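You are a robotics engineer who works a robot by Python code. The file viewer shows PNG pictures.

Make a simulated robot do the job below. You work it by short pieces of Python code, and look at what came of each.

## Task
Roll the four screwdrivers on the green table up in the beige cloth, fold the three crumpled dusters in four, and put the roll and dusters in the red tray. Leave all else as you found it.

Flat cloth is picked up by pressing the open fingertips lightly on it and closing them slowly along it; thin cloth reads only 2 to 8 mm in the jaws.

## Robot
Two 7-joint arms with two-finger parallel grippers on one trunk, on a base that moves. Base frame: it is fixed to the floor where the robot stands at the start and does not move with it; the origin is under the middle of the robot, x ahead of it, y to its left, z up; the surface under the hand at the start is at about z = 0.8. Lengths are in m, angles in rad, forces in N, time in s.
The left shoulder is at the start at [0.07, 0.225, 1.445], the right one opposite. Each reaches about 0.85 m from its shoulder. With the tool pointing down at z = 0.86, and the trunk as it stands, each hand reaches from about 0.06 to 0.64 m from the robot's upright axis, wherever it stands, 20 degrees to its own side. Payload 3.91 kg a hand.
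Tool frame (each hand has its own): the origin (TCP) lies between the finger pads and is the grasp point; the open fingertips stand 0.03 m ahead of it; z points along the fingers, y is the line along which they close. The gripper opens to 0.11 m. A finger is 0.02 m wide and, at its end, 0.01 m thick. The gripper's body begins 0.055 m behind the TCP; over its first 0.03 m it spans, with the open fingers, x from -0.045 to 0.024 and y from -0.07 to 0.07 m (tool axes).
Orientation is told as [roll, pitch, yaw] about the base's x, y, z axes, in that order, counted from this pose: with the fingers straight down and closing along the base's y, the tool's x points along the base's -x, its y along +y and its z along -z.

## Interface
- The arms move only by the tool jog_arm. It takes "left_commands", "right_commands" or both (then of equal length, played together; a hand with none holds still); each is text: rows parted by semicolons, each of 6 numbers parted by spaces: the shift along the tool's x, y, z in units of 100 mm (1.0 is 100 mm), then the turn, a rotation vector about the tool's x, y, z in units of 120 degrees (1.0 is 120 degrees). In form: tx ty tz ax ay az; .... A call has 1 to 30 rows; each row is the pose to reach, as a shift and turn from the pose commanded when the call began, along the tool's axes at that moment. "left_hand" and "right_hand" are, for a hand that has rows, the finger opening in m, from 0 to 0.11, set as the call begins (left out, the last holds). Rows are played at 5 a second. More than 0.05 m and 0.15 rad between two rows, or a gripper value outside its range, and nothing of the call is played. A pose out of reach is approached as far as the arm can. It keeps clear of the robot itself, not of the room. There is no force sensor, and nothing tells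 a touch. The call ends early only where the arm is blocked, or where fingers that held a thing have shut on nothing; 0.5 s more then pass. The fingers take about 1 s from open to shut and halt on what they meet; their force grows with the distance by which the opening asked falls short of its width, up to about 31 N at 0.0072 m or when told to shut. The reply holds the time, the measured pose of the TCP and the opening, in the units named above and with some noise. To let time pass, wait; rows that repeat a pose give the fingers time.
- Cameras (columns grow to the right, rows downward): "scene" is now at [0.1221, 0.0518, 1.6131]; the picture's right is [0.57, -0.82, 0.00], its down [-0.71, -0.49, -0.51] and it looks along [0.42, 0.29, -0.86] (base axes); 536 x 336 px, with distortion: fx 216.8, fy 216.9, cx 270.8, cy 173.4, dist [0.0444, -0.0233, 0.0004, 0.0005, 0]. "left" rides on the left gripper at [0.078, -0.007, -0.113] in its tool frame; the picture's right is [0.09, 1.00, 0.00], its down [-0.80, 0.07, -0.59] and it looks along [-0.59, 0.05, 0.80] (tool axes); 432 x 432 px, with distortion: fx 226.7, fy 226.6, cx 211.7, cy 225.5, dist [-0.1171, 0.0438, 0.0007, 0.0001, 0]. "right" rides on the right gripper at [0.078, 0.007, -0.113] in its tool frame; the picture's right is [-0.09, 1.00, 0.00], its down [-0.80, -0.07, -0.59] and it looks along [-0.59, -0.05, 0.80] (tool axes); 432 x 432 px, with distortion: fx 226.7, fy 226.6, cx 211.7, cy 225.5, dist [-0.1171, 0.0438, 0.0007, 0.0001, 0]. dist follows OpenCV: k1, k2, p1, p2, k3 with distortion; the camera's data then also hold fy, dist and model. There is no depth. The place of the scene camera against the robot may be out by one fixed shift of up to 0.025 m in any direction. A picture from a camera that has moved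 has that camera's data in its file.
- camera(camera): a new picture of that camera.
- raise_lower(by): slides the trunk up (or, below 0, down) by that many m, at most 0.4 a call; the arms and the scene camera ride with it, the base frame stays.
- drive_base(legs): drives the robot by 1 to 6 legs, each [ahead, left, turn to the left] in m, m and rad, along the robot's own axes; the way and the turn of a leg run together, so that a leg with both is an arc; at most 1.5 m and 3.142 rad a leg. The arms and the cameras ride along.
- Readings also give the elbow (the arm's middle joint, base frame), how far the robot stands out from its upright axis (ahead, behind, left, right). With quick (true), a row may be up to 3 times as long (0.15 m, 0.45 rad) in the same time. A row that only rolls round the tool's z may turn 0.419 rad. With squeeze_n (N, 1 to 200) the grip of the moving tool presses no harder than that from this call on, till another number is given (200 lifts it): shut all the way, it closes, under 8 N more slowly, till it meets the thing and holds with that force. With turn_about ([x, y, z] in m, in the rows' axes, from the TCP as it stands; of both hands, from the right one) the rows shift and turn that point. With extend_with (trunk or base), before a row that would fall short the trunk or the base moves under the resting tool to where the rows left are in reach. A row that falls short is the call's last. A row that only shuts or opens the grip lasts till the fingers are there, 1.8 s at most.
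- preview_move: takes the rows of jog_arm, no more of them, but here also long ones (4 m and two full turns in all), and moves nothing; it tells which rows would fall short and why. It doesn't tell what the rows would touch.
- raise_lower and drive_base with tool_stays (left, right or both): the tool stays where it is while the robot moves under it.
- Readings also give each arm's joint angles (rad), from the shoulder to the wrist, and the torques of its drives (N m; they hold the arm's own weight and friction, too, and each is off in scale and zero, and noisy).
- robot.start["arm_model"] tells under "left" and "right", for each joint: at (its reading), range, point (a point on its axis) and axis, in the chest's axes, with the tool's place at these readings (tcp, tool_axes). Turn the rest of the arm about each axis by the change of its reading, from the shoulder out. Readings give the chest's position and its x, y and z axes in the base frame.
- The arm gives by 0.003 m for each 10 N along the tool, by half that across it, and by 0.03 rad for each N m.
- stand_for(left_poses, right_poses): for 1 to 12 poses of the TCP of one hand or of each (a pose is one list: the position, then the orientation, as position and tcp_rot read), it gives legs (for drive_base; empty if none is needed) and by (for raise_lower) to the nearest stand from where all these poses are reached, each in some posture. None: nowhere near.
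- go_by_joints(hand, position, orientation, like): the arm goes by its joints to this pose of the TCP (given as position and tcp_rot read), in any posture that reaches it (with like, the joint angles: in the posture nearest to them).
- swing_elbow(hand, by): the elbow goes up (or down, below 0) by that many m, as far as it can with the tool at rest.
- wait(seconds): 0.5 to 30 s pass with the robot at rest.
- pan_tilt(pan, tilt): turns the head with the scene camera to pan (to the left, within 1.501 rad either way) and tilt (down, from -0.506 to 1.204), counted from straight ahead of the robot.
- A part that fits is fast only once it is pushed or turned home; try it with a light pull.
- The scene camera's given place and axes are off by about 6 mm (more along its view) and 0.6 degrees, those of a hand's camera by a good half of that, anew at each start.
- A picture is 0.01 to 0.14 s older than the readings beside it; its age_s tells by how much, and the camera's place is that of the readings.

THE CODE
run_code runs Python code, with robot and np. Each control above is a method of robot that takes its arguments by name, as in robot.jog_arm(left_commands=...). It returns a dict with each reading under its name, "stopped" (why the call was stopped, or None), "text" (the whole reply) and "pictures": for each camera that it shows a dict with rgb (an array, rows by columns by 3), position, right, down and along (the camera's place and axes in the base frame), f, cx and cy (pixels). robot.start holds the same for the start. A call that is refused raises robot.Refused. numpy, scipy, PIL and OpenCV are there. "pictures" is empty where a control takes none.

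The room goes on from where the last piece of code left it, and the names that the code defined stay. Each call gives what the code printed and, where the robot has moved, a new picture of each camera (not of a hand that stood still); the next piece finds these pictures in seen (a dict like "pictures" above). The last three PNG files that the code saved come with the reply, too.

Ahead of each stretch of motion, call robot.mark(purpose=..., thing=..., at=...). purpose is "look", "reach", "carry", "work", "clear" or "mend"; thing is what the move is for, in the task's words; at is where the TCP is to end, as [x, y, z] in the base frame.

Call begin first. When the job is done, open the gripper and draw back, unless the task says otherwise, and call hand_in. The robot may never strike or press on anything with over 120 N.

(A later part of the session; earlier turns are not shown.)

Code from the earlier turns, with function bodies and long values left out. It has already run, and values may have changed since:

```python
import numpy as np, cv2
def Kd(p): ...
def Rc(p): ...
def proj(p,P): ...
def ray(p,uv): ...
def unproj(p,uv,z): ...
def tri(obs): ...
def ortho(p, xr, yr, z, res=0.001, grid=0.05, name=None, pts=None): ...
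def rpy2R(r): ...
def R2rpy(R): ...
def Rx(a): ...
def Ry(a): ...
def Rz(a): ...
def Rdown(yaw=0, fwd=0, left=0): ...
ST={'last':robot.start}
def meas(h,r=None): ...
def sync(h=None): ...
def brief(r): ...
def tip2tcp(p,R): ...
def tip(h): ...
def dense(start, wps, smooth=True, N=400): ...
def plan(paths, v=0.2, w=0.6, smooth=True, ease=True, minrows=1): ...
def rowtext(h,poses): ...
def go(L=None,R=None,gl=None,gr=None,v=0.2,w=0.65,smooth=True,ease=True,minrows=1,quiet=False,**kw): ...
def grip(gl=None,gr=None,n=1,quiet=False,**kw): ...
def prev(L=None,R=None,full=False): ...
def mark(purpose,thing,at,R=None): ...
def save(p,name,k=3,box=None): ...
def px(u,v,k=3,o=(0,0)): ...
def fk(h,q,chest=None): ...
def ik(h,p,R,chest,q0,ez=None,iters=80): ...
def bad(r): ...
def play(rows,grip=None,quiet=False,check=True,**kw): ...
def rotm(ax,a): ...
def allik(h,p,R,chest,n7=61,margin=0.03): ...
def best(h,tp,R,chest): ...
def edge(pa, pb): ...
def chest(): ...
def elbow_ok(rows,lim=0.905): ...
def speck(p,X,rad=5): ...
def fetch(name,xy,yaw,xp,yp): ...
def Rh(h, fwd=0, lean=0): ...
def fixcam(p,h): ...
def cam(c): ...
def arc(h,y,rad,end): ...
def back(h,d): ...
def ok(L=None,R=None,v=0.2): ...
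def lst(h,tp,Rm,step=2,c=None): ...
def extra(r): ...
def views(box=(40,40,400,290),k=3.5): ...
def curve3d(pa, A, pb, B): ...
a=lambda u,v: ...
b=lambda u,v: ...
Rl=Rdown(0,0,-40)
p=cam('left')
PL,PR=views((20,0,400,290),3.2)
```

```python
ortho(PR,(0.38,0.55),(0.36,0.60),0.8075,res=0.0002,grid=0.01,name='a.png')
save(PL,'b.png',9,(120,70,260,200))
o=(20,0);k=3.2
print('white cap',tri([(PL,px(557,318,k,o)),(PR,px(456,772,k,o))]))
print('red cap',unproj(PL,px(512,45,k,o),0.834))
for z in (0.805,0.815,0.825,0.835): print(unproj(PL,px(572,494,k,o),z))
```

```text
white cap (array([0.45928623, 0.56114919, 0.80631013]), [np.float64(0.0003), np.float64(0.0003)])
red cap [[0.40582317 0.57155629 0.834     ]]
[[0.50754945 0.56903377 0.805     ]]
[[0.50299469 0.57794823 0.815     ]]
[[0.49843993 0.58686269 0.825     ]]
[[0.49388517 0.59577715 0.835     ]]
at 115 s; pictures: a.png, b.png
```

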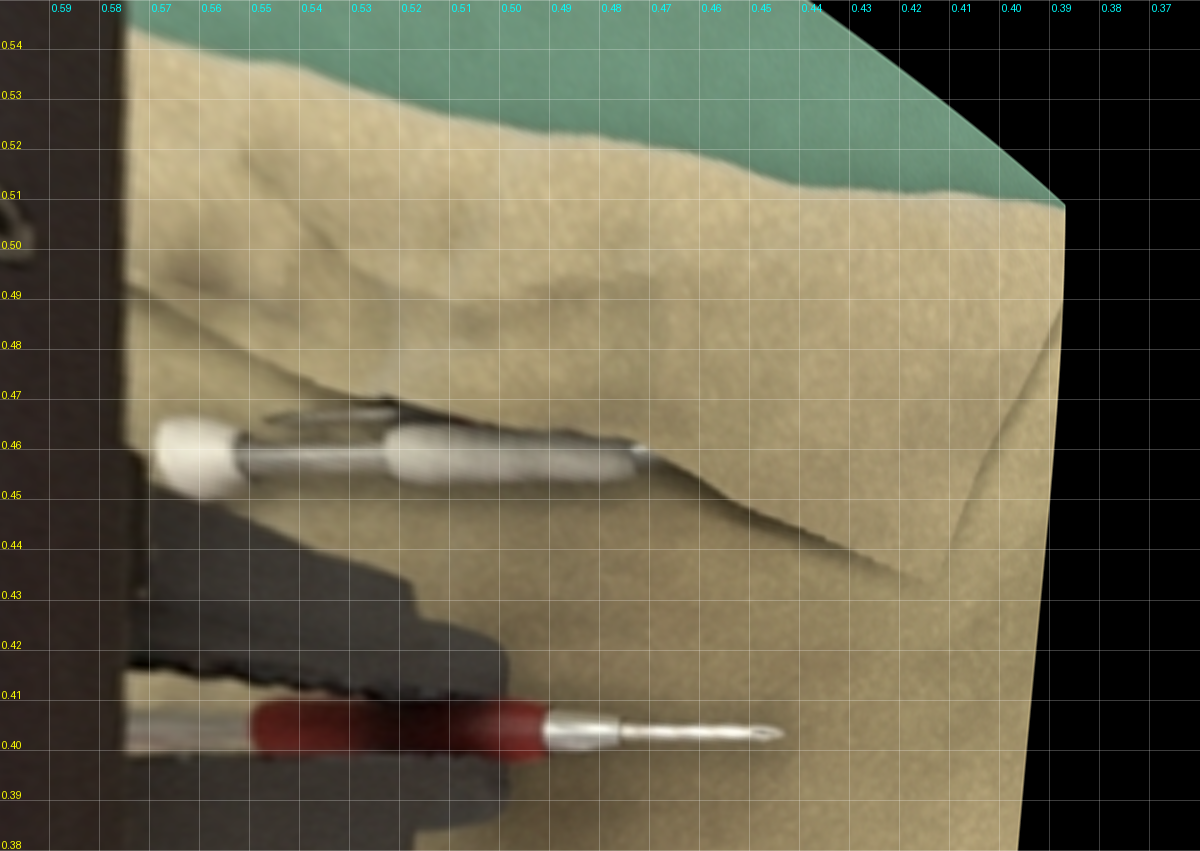

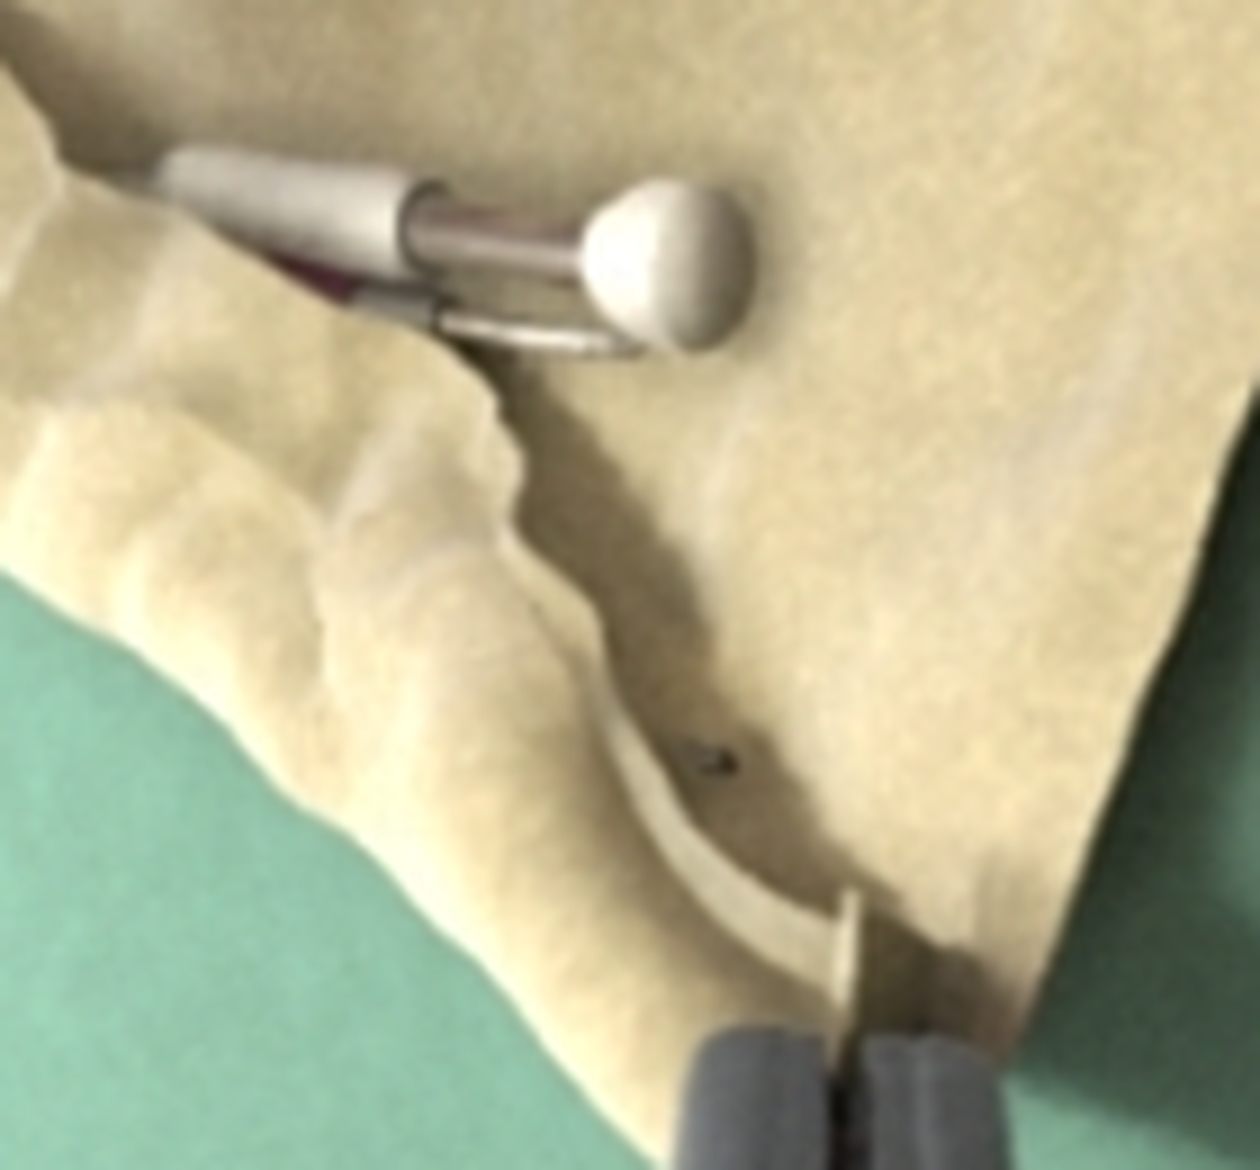

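```python
Rl2=Rdown(0,12,-30)
mark('mend','flap of the beige cloth',(0.562,0.632,0.825),Rl2)
Lw=[((0.54,0.63,0.845),Rdown(0,7,-35)),((0.562,0.632,0.825),Rl2)]
print(ok(L=Lw))
go(L=Lw,v=0.06)
PL,PR=views((20,0,400,290),3.2)
save(cam('scene'),'c.png',7,(230,130,400,290))
```

```text
OK
t 116.7 stopped: None
  left [0.5563, 0.6472, 0.8499] [-30.4, -10.5, 5.8] open 0.0016 err mm [0.5, 0.5, -0.5] elbow [0.243, 0.78, 1.209] q [0.653, 0.518, -0.833, 0.744, -0.941, -0.035, 1.349]
  right [0.4035, 0.505, 0.8582] [-0.1, 0.0, 89.8] open 0.0087 err mm [-1.5, 0.0, 0.2] elbow [0.304, 0.252, 1.234] q [0.922, -0.127, -1.665, 0.883, -1.124, -0.487, 0.932]
at 117 s; pictures: scene, left, a.png, b.png, c.png
```

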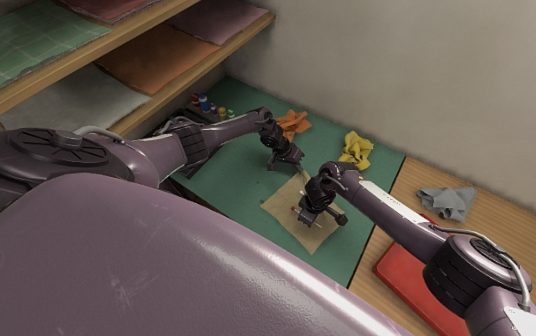

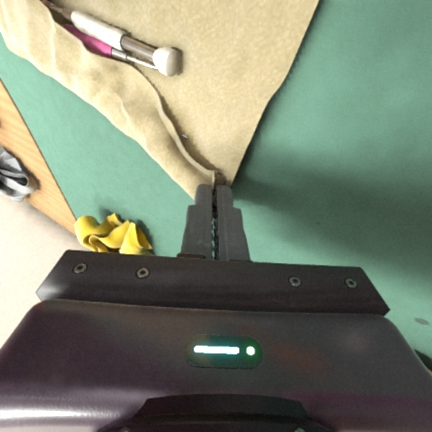

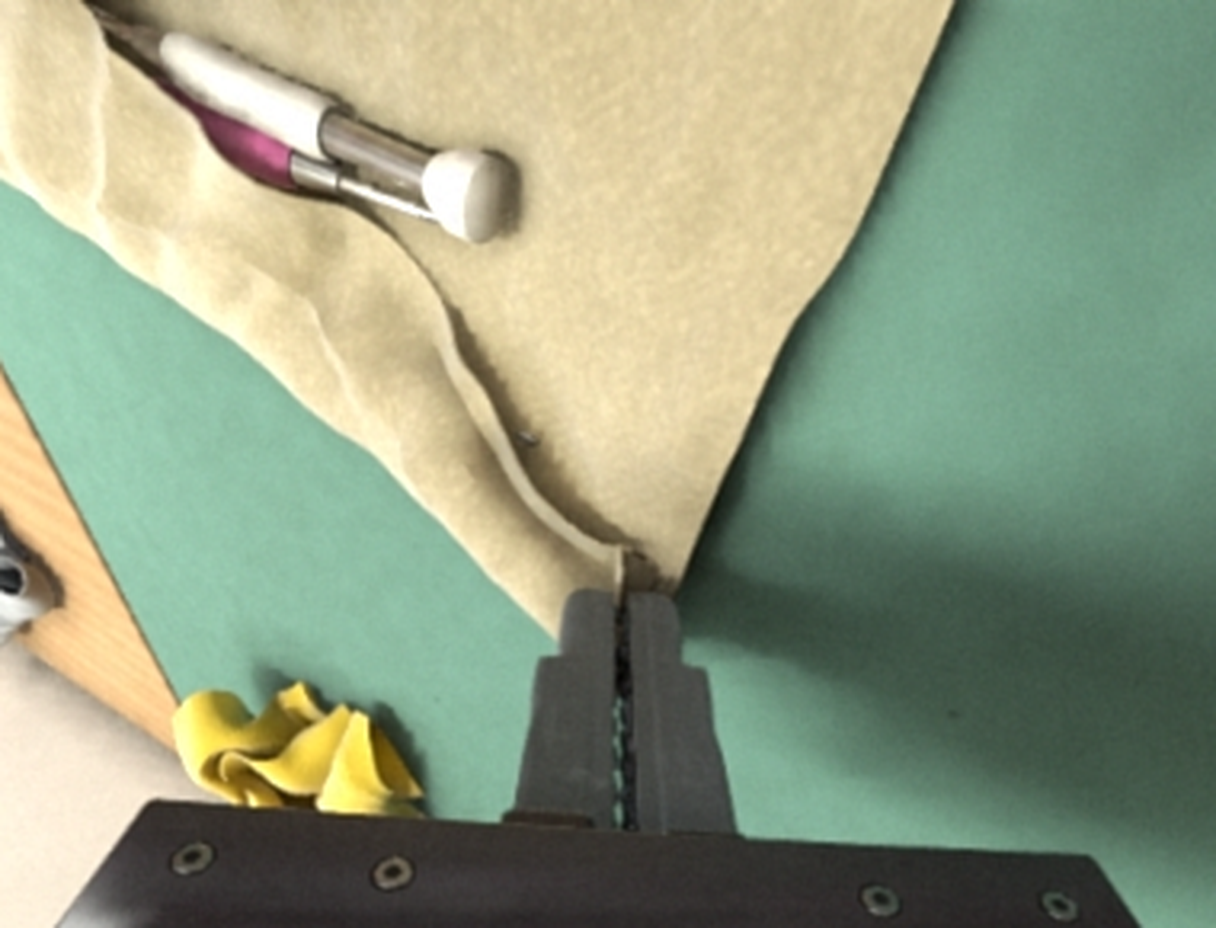

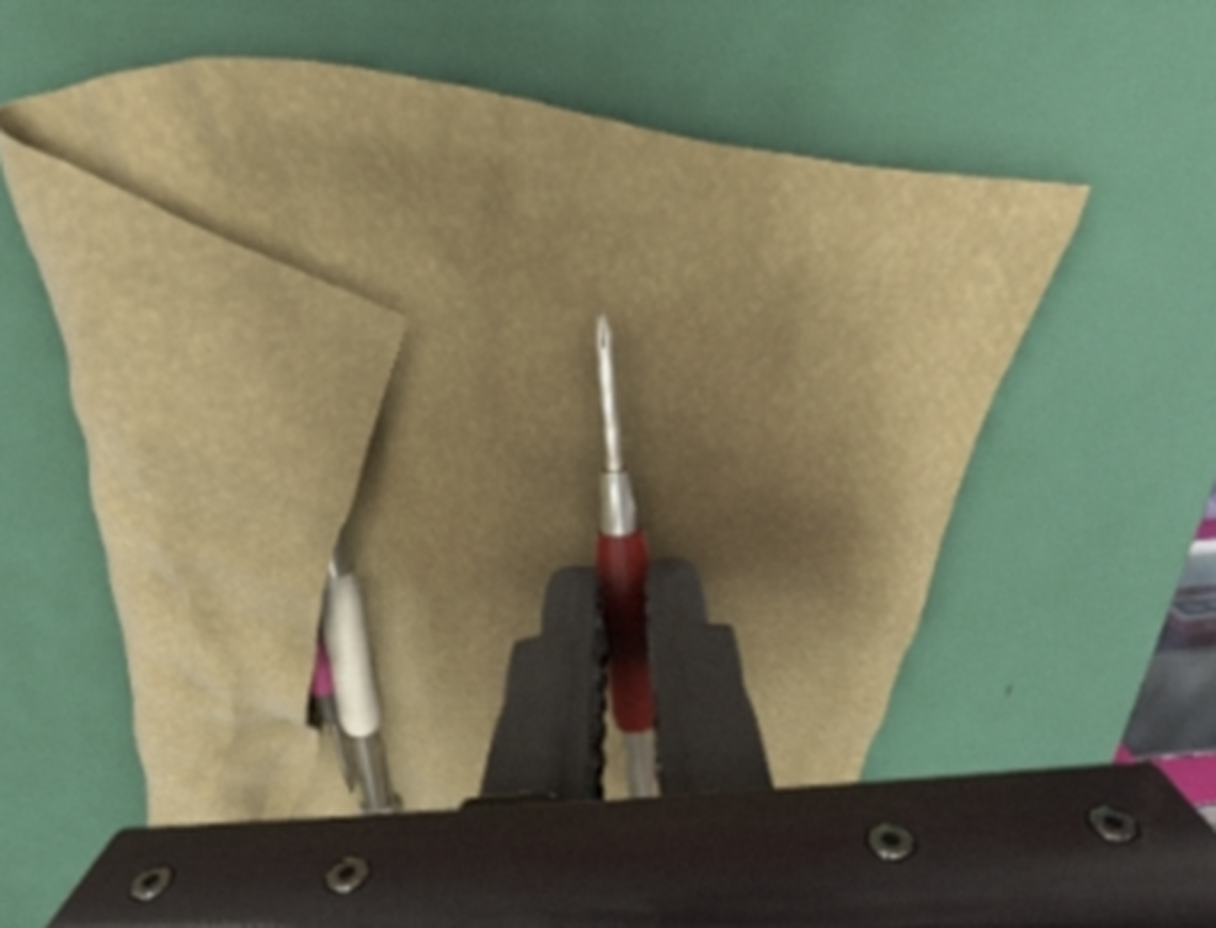

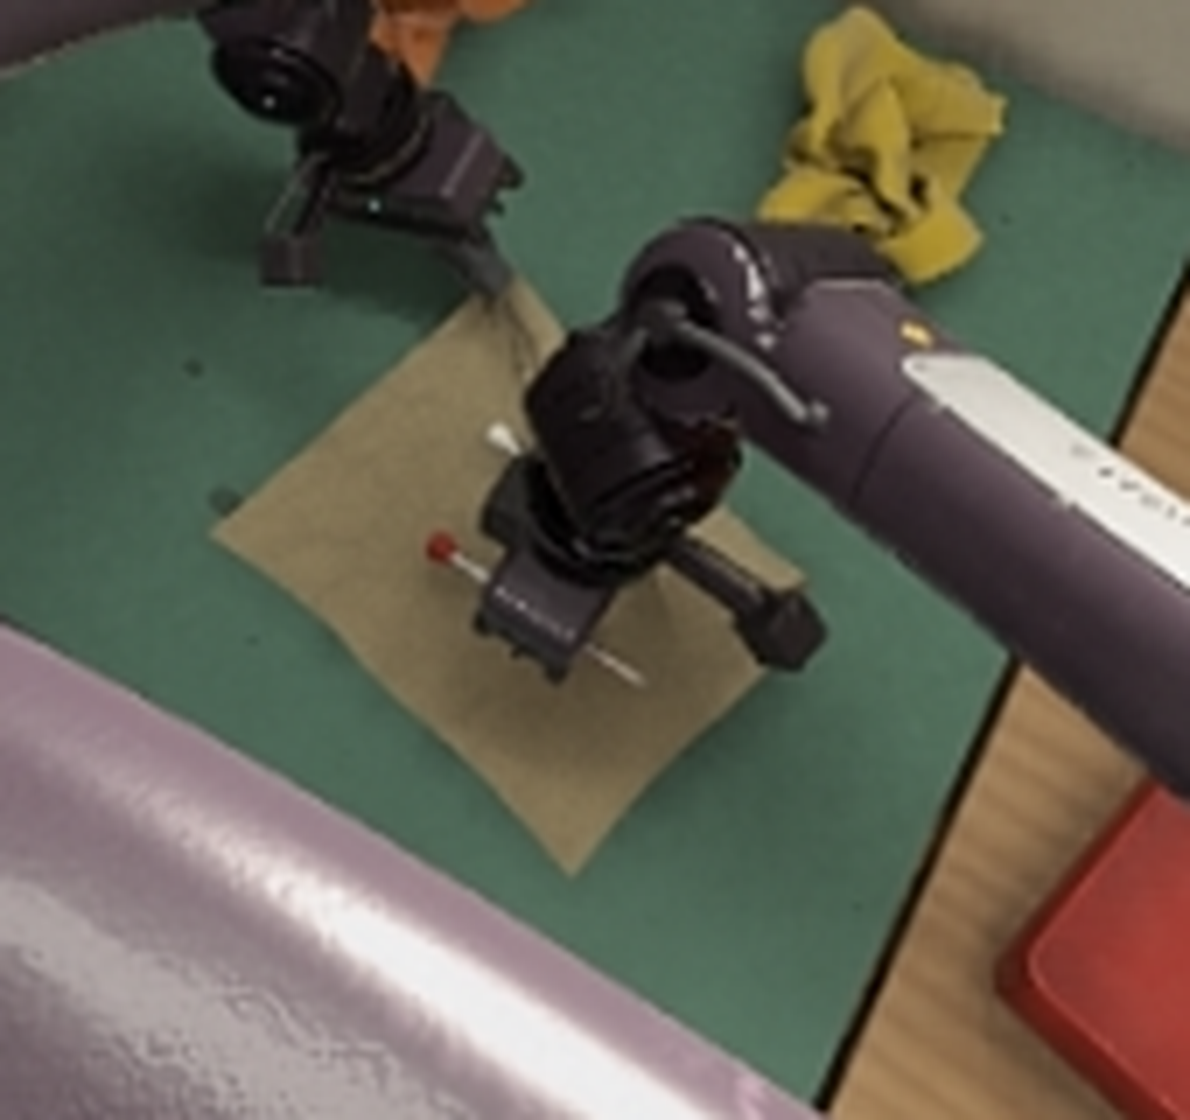

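```python
PL=cam('left');PR=cam('right');PS=cam('scene')
ortho(PS,(0.27,0.67),(0.33,0.75),0.802,res=0.0005,grid=0.02,name='a.png')
save(PL,'b.png',7,(90,20,270,230))
ortho(PR,(0.30,0.58),(0.38,0.62),0.8075,res=0.0003,grid=0.01,name='c.png')
print(tip('left'),tip('right'))
```

```text
[0.562 0.632 0.825] [0.405 0.505 0.828]
at 118 s; pictures: a.png, b.png, c.png
```

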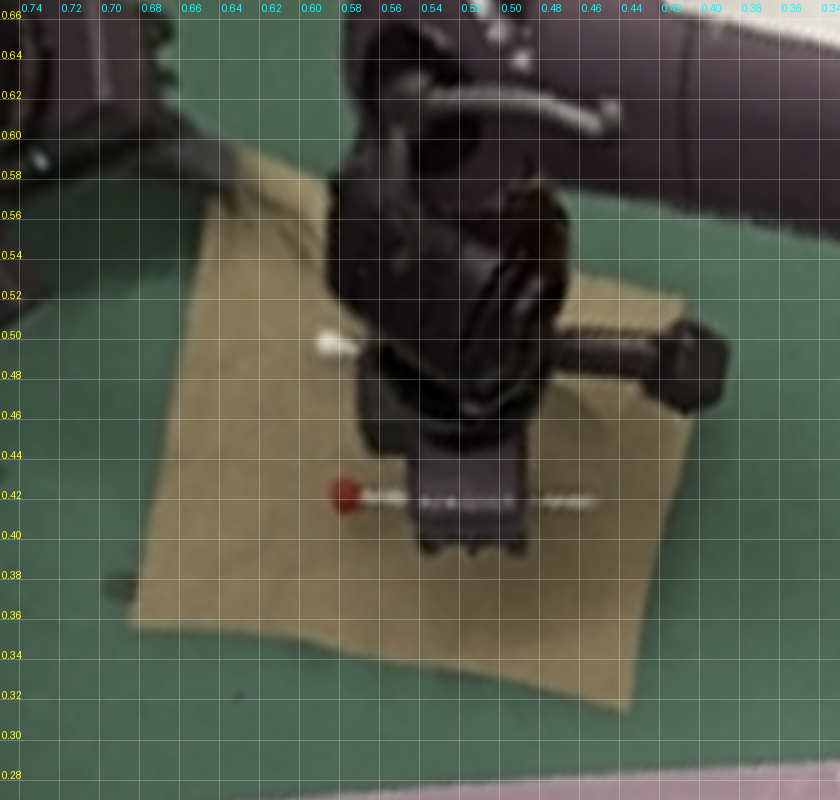

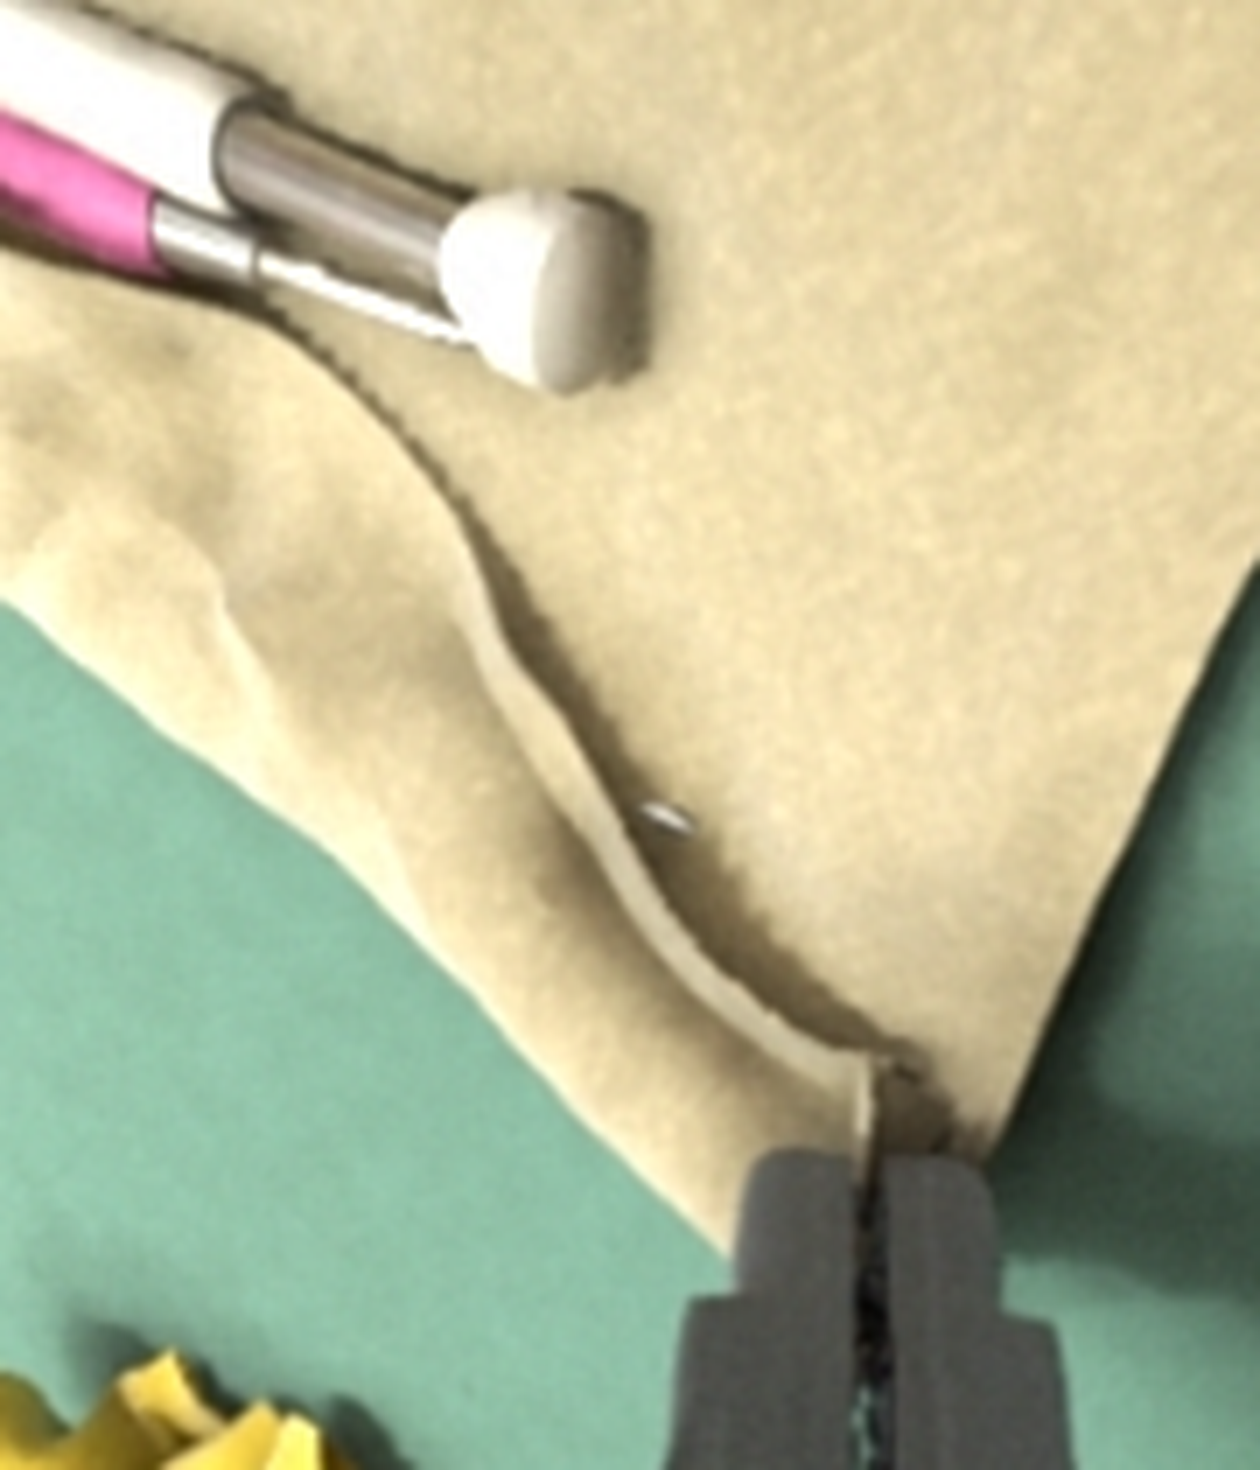

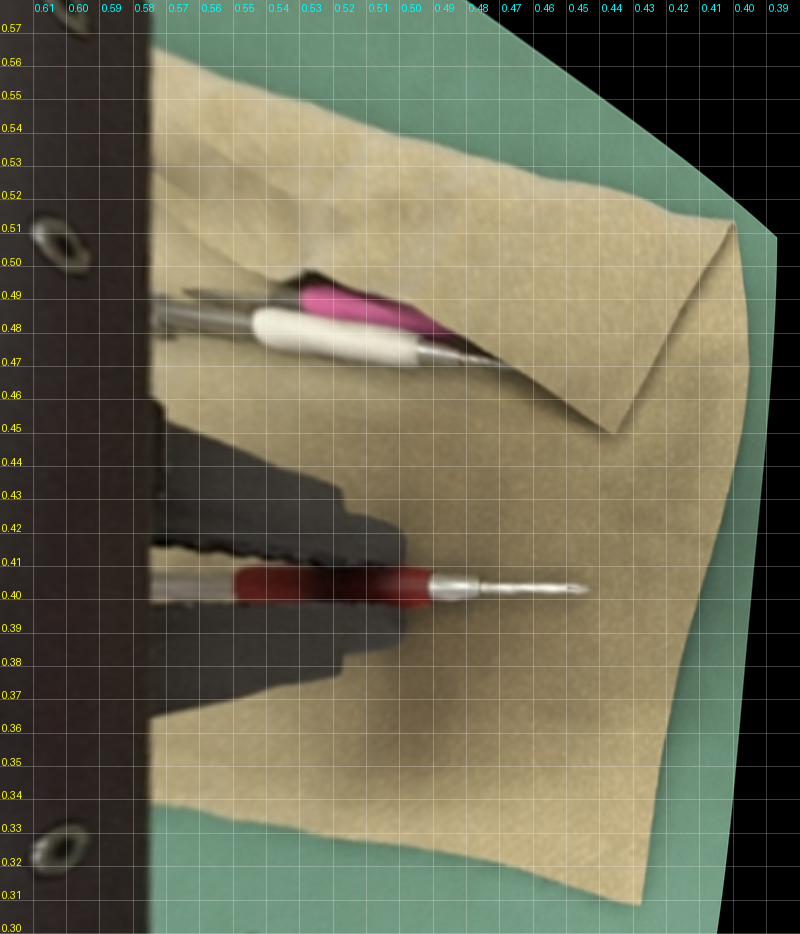

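```python
print('orange tip',unproj(PL,px(690,825,7,(90,20)),0.806))
Rr_=Rdown(81)
Rw=[((0.455,0.532,0.826),Rdown(83)),((0.4695,0.539,0.8145),Rr_)]
t=ok(R=Rw); print(t)
if t=='OK':
    mark('mend','red screwdriver',(0.4695,0.539,0.8445))
    go(R=Rw,v=0.08)
    PL,PR=views((20,0,400,290),3.2)
    ortho(PR,(0.40,0.58),(0.42,0.62),0.8075,res=0.0002,grid=0.01,name='c.png')
```

```text
orange tip [[0.53643503 0.59846895 0.806     ]]
[4] right hand would fall short: row 2, 3, 4 (row 2: the arm would meet the robot's body; short by 0.005 m and 0.017 rad; the last pose is in reach with t
at 118 s; pictures: scene
```

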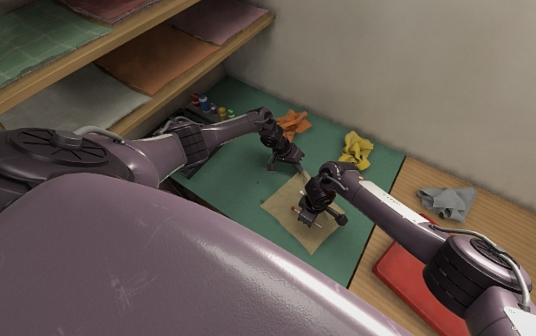

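```python
print(robot.preview_move(right_commands=rowtext('right',[(tip2tcp(p_,R_),R_) for p_,R_ in Rw]))['text'])
for f,l in ((0,0),(10,0),(20,0),(10,5),(20,5),(30,0)):
    R_=Rz(-9)@Rh('right',f,l)
    print(f,l,ok(R=[((0.455,0.532,0.826),R_),((0.4695,0.539,0.8145),R_)]))
print(ST['last']['chest position'])
```

```text
right hand would fall short: row 1, 2 (row 1: the arm would meet the robot's body; short by 0.02 m and 0.035 rad; the last pose is in reach with the trunk moved by -0.1 m; with extend_with the robot looks for a place from which the rows are in reach)
0 0 [4] right hand would fall short: row 2, 3, 4 (row 2: the arm would meet the robot's body; short by 0.005 m and 0.017 rad; the last pose is in reach with t
10 0 [4] right hand would fall short: row 3, 4 (row 3: the arm would meet the robot's body; short by 0.007 m and 0.017 rad; the last pose is in reach with the 
20 0 OK
10 5 OK
20 5 OK
30 0 OK
[0.0061, 0.422, 1.4139]
at 118 s; pictures: scene
```

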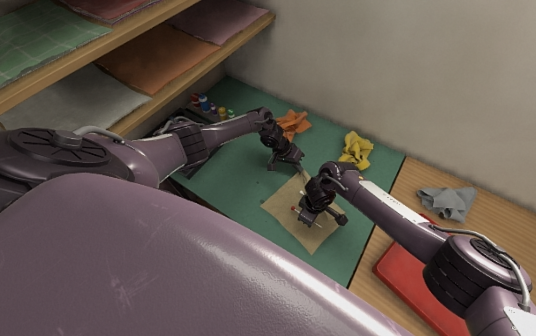

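```python
R_=Rz(-9)@Rh('right',20,0)
mark('mend','red screwdriver',(0.471,0.539,0.8115),R_)
go(R=[((0.457,0.533,0.826),R_),((0.471,0.539,0.8115),R_)],v=0.08)
PL,PR=views((20,0,400,290),3.2)
ortho(PR,(0.40,0.58),(0.42,0.62),0.8075,res=0.0002,grid=0.01,name='c.png')
```

```text
t 120.6 stopped: None
  left [0.5562, 0.6469, 0.8504] [-30.4, -10.5, 5.9] open 0.0016 err mm [0.4, 0.2, -0.0] elbow [0.243, 0.781, 1.209] q [0.651, 0.52, -0.831, 0.75, -0.942, -0.037, 1.353]
  right [0.4602, 0.5406, 0.84] [-20.0, 0.0, 81.1] open 0.0087 err mm [-0.7, -0.0, 0.3] elbow [0.248, 0.268, 1.183] q [0.641, -0.182, -1.349, 0.785, -0.463, -1.03, 0.316]
at 121 s; pictures: scene, right, a.png, b.png, c.png
```

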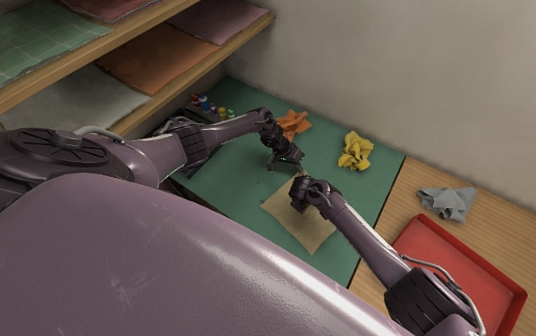

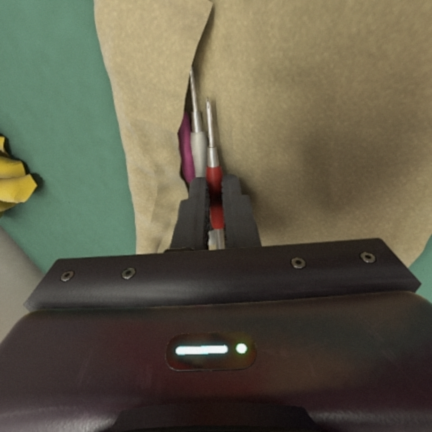

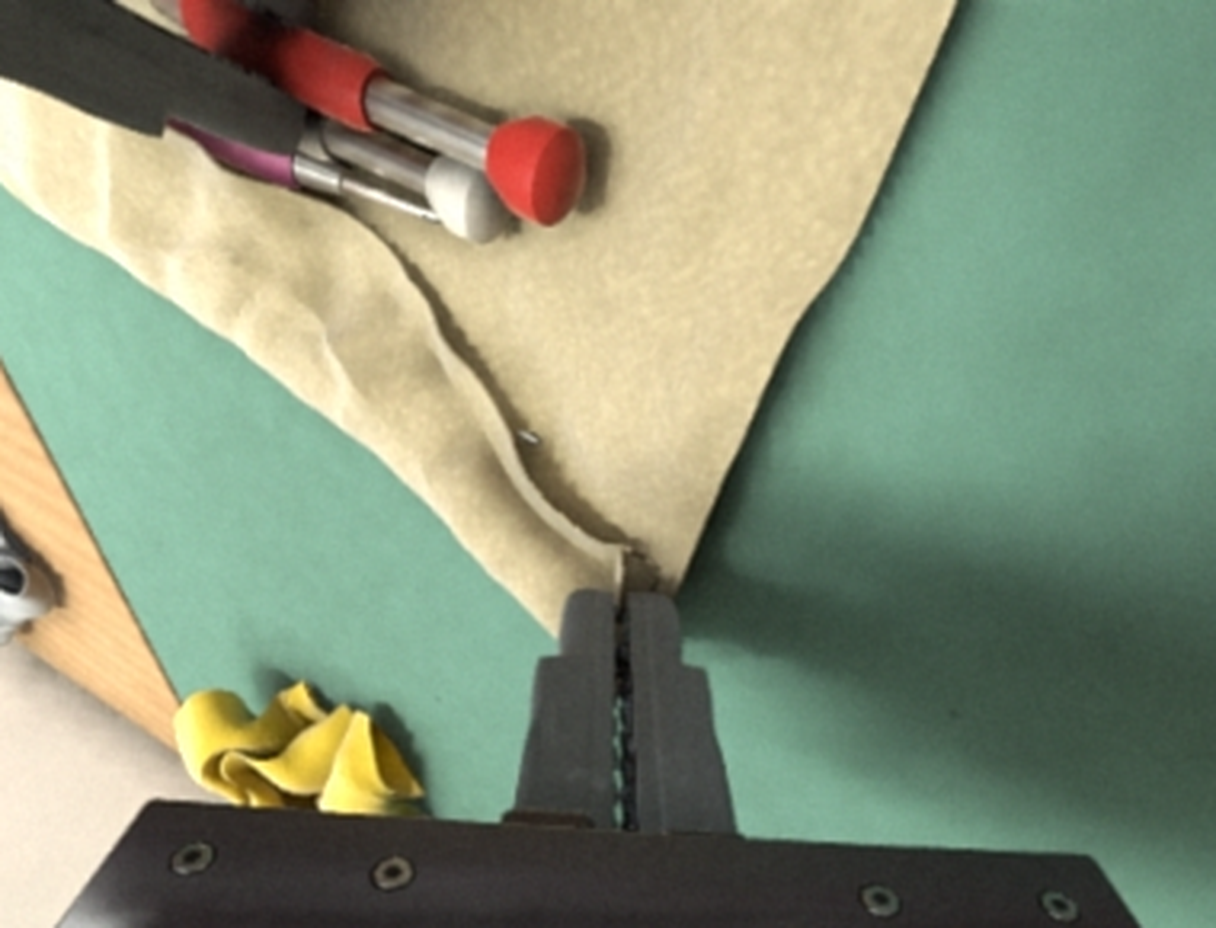

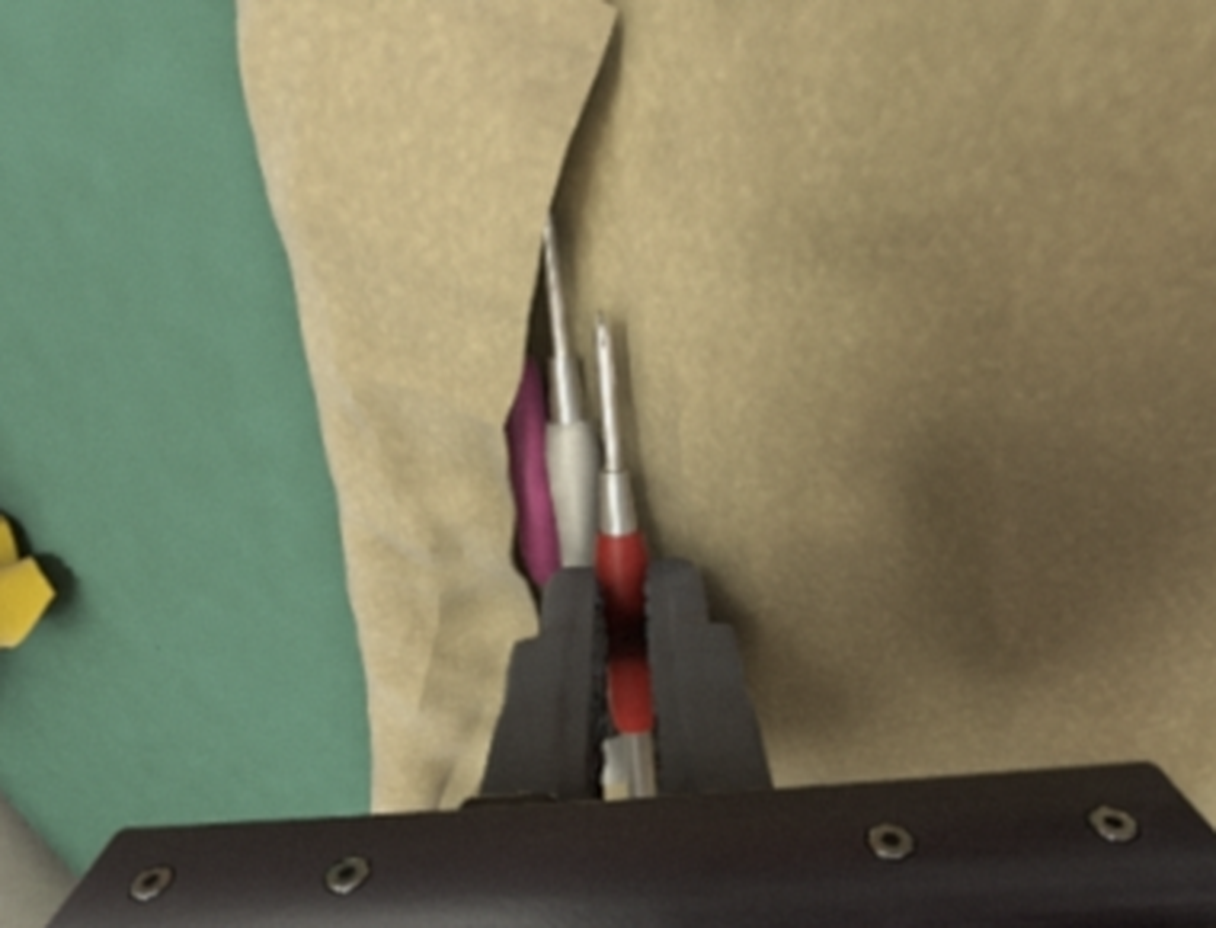

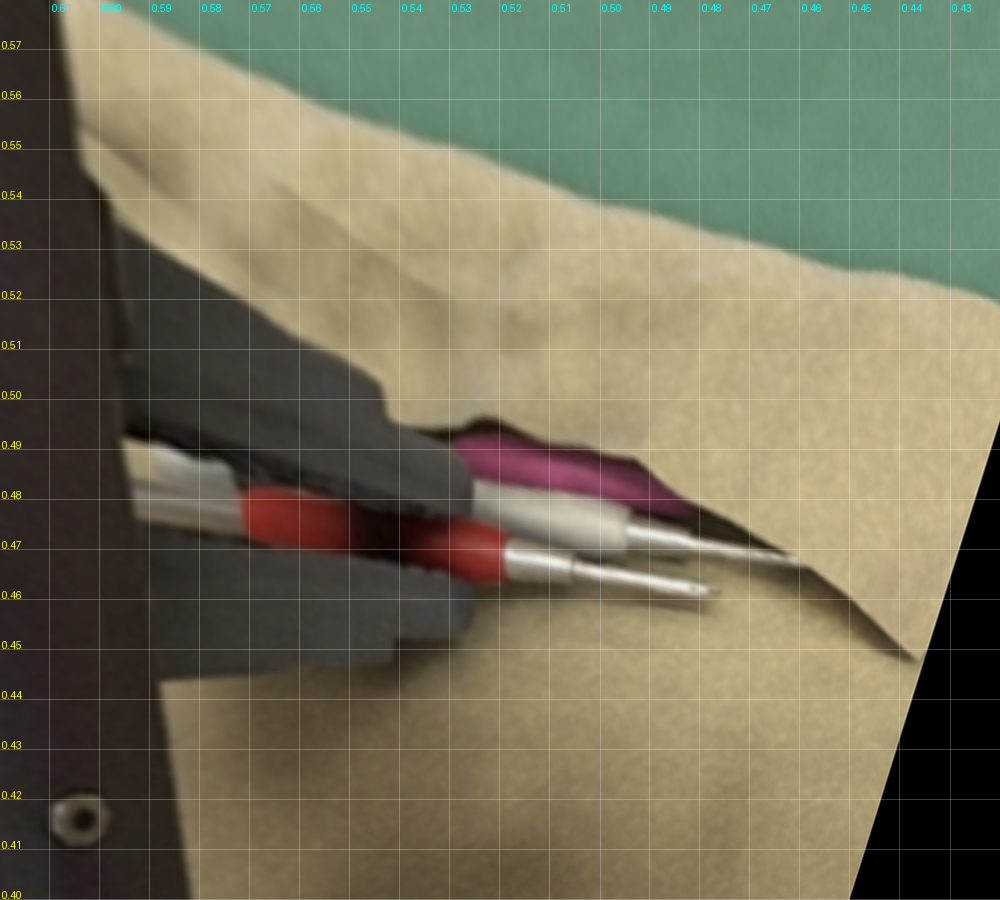

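```python
mark('mend','flap of the beige cloth',(0.52,0.675,0.89))
grip(gr=0.02,quiet=True)
Rr2=Rz(-9)@Rh('right',30,0)
Lw=[((0.548,0.642,0.848),Rdown(0,10,-32)),((0.525,0.657,0.868),Rdown(0,12,-35))]
Rw=[(back('right',0.03),R_),((0.43,0.47,0.87),Rr2)]
t=ok(Lw,Rw); print(t)
if t=='OK':
    go(L=Lw,R=Rw,v=0.08)
    PL,PR=views((20,0,400,290),3.2)
    save(cam('scene'),'c.png',7,(230,130,400,290))
```

```text
OK
t 123.5 stopped: None
  left [0.5187, 0.674, 0.8926] [-35.3, -9.8, 6.8] open 0.0016 err mm [-0.1, 0.2, 0.6] elbow [0.197, 0.834, 1.218] q [0.51, 0.726, -0.735, 1.061, -1.009, 0.031, 1.468]
  right [0.4136, 0.4714, 0.8965] [-30.1, 0.0, 81.2] open 0.0198 err mm [-1.6, -0.9, 0.5] elbow [0.247, 0.155, 1.174] q [0.628, 0.199, -1.508, 1.447, -0.442, -1.307, 0.49]
at 123 s; pictures: scene, right, left, a.png, b.png, c.png
```

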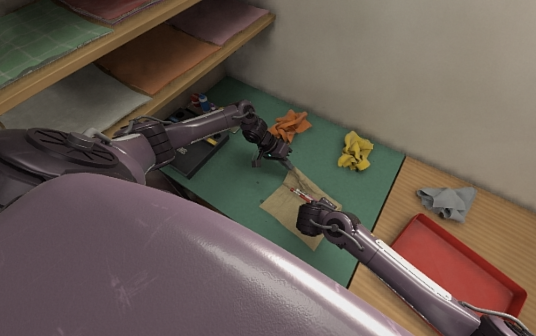

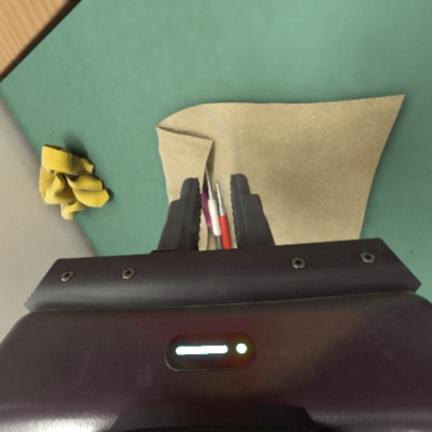

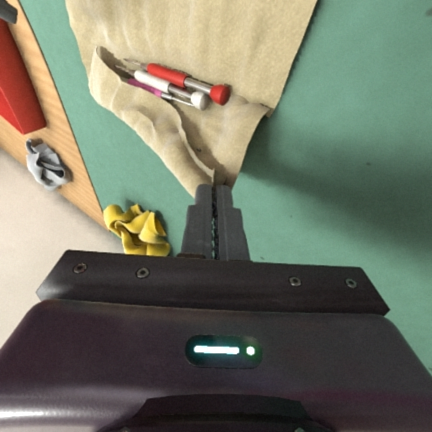

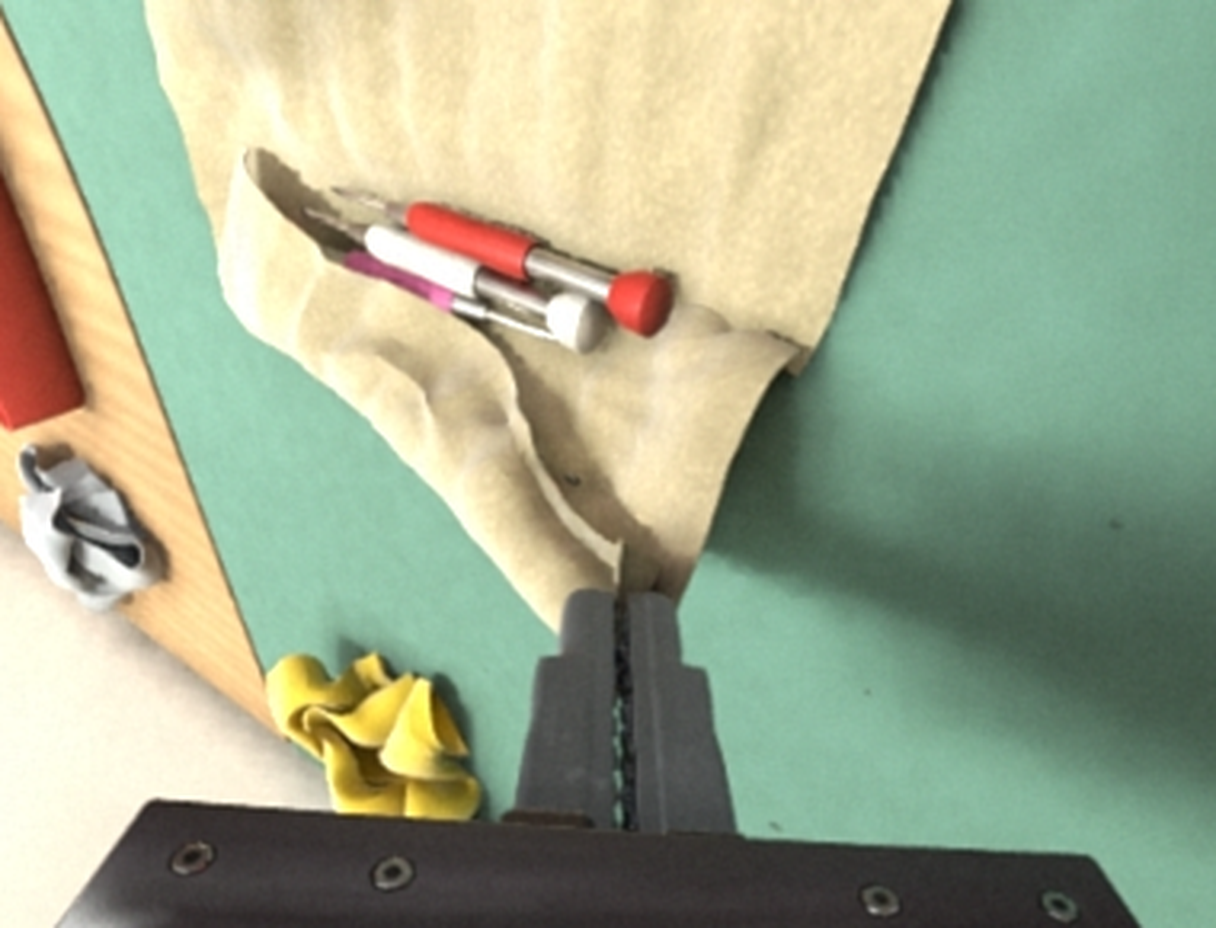

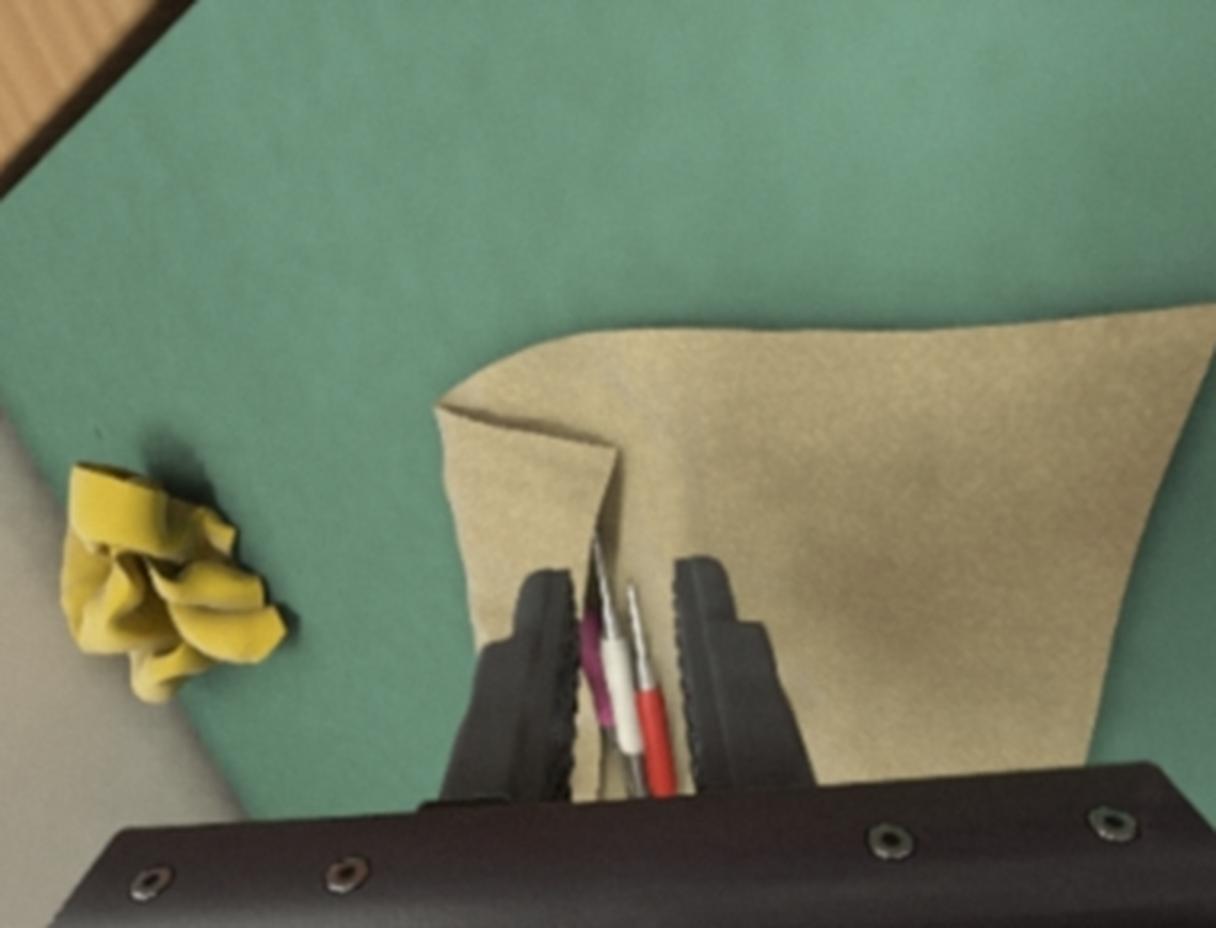

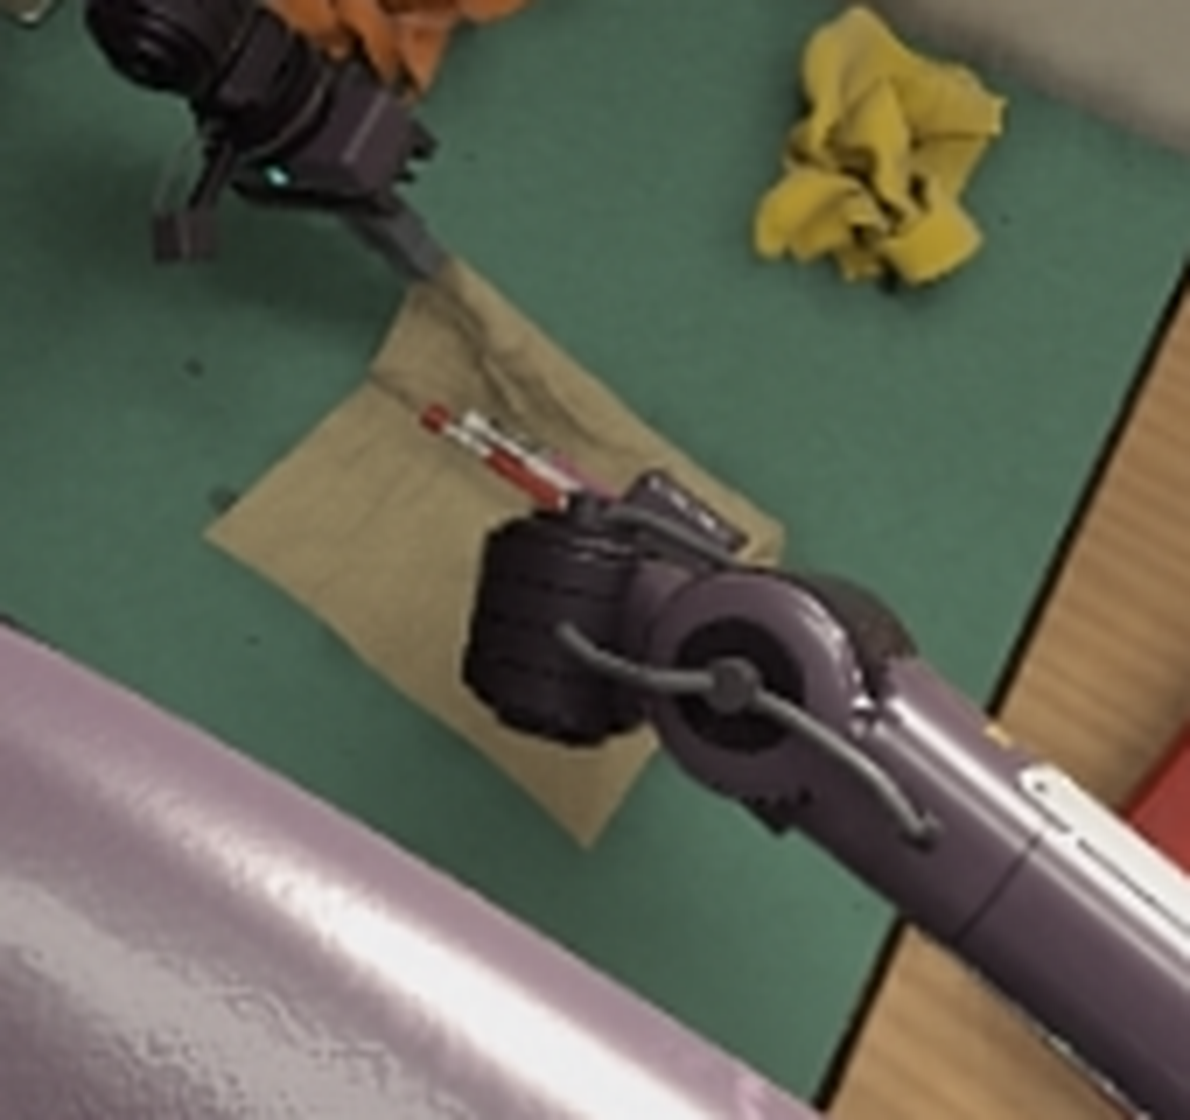

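```python
save(PL,'a.png',8,(85,35,255,205))
# average several scene pictures for less grain
def camavg(c,n=4):
    ps=[cam(c) for _ in range(n)]; p=dict(ps[0]); p['rgb']=np.mean([q['rgb'].astype(float) for q in ps],0).round().astype(np.uint8); return p
PS=camavg('scene'); save(PS,'b.png',14,(275,155,350,215))
print('flap right corner',tri([(PL,px(250,150,3.2,(20,0))),(PR,px(617,449,3.2,(20,0)))]))
print(unproj(PR,px(617,449,3.2,(20,0)),0.807),unproj(PR,px(437,407,3.2,(20,0)),0.804))
ortho(PR,(0.38,0.58),(0.38,0.58),0.8075,res=0.0002,grid=0.01,name='c.png')
```

```text
flap right corner (array([0.46913382, 0.44639837, 0.79890127]), [np.float64(0.0016), np.float64(0.0016)])
[[0.46192359 0.44464512 0.807     ]] [[0.53056099 0.42438446 0.804     ]]
at 123 s; pictures: a.png, b.png, c.png
```

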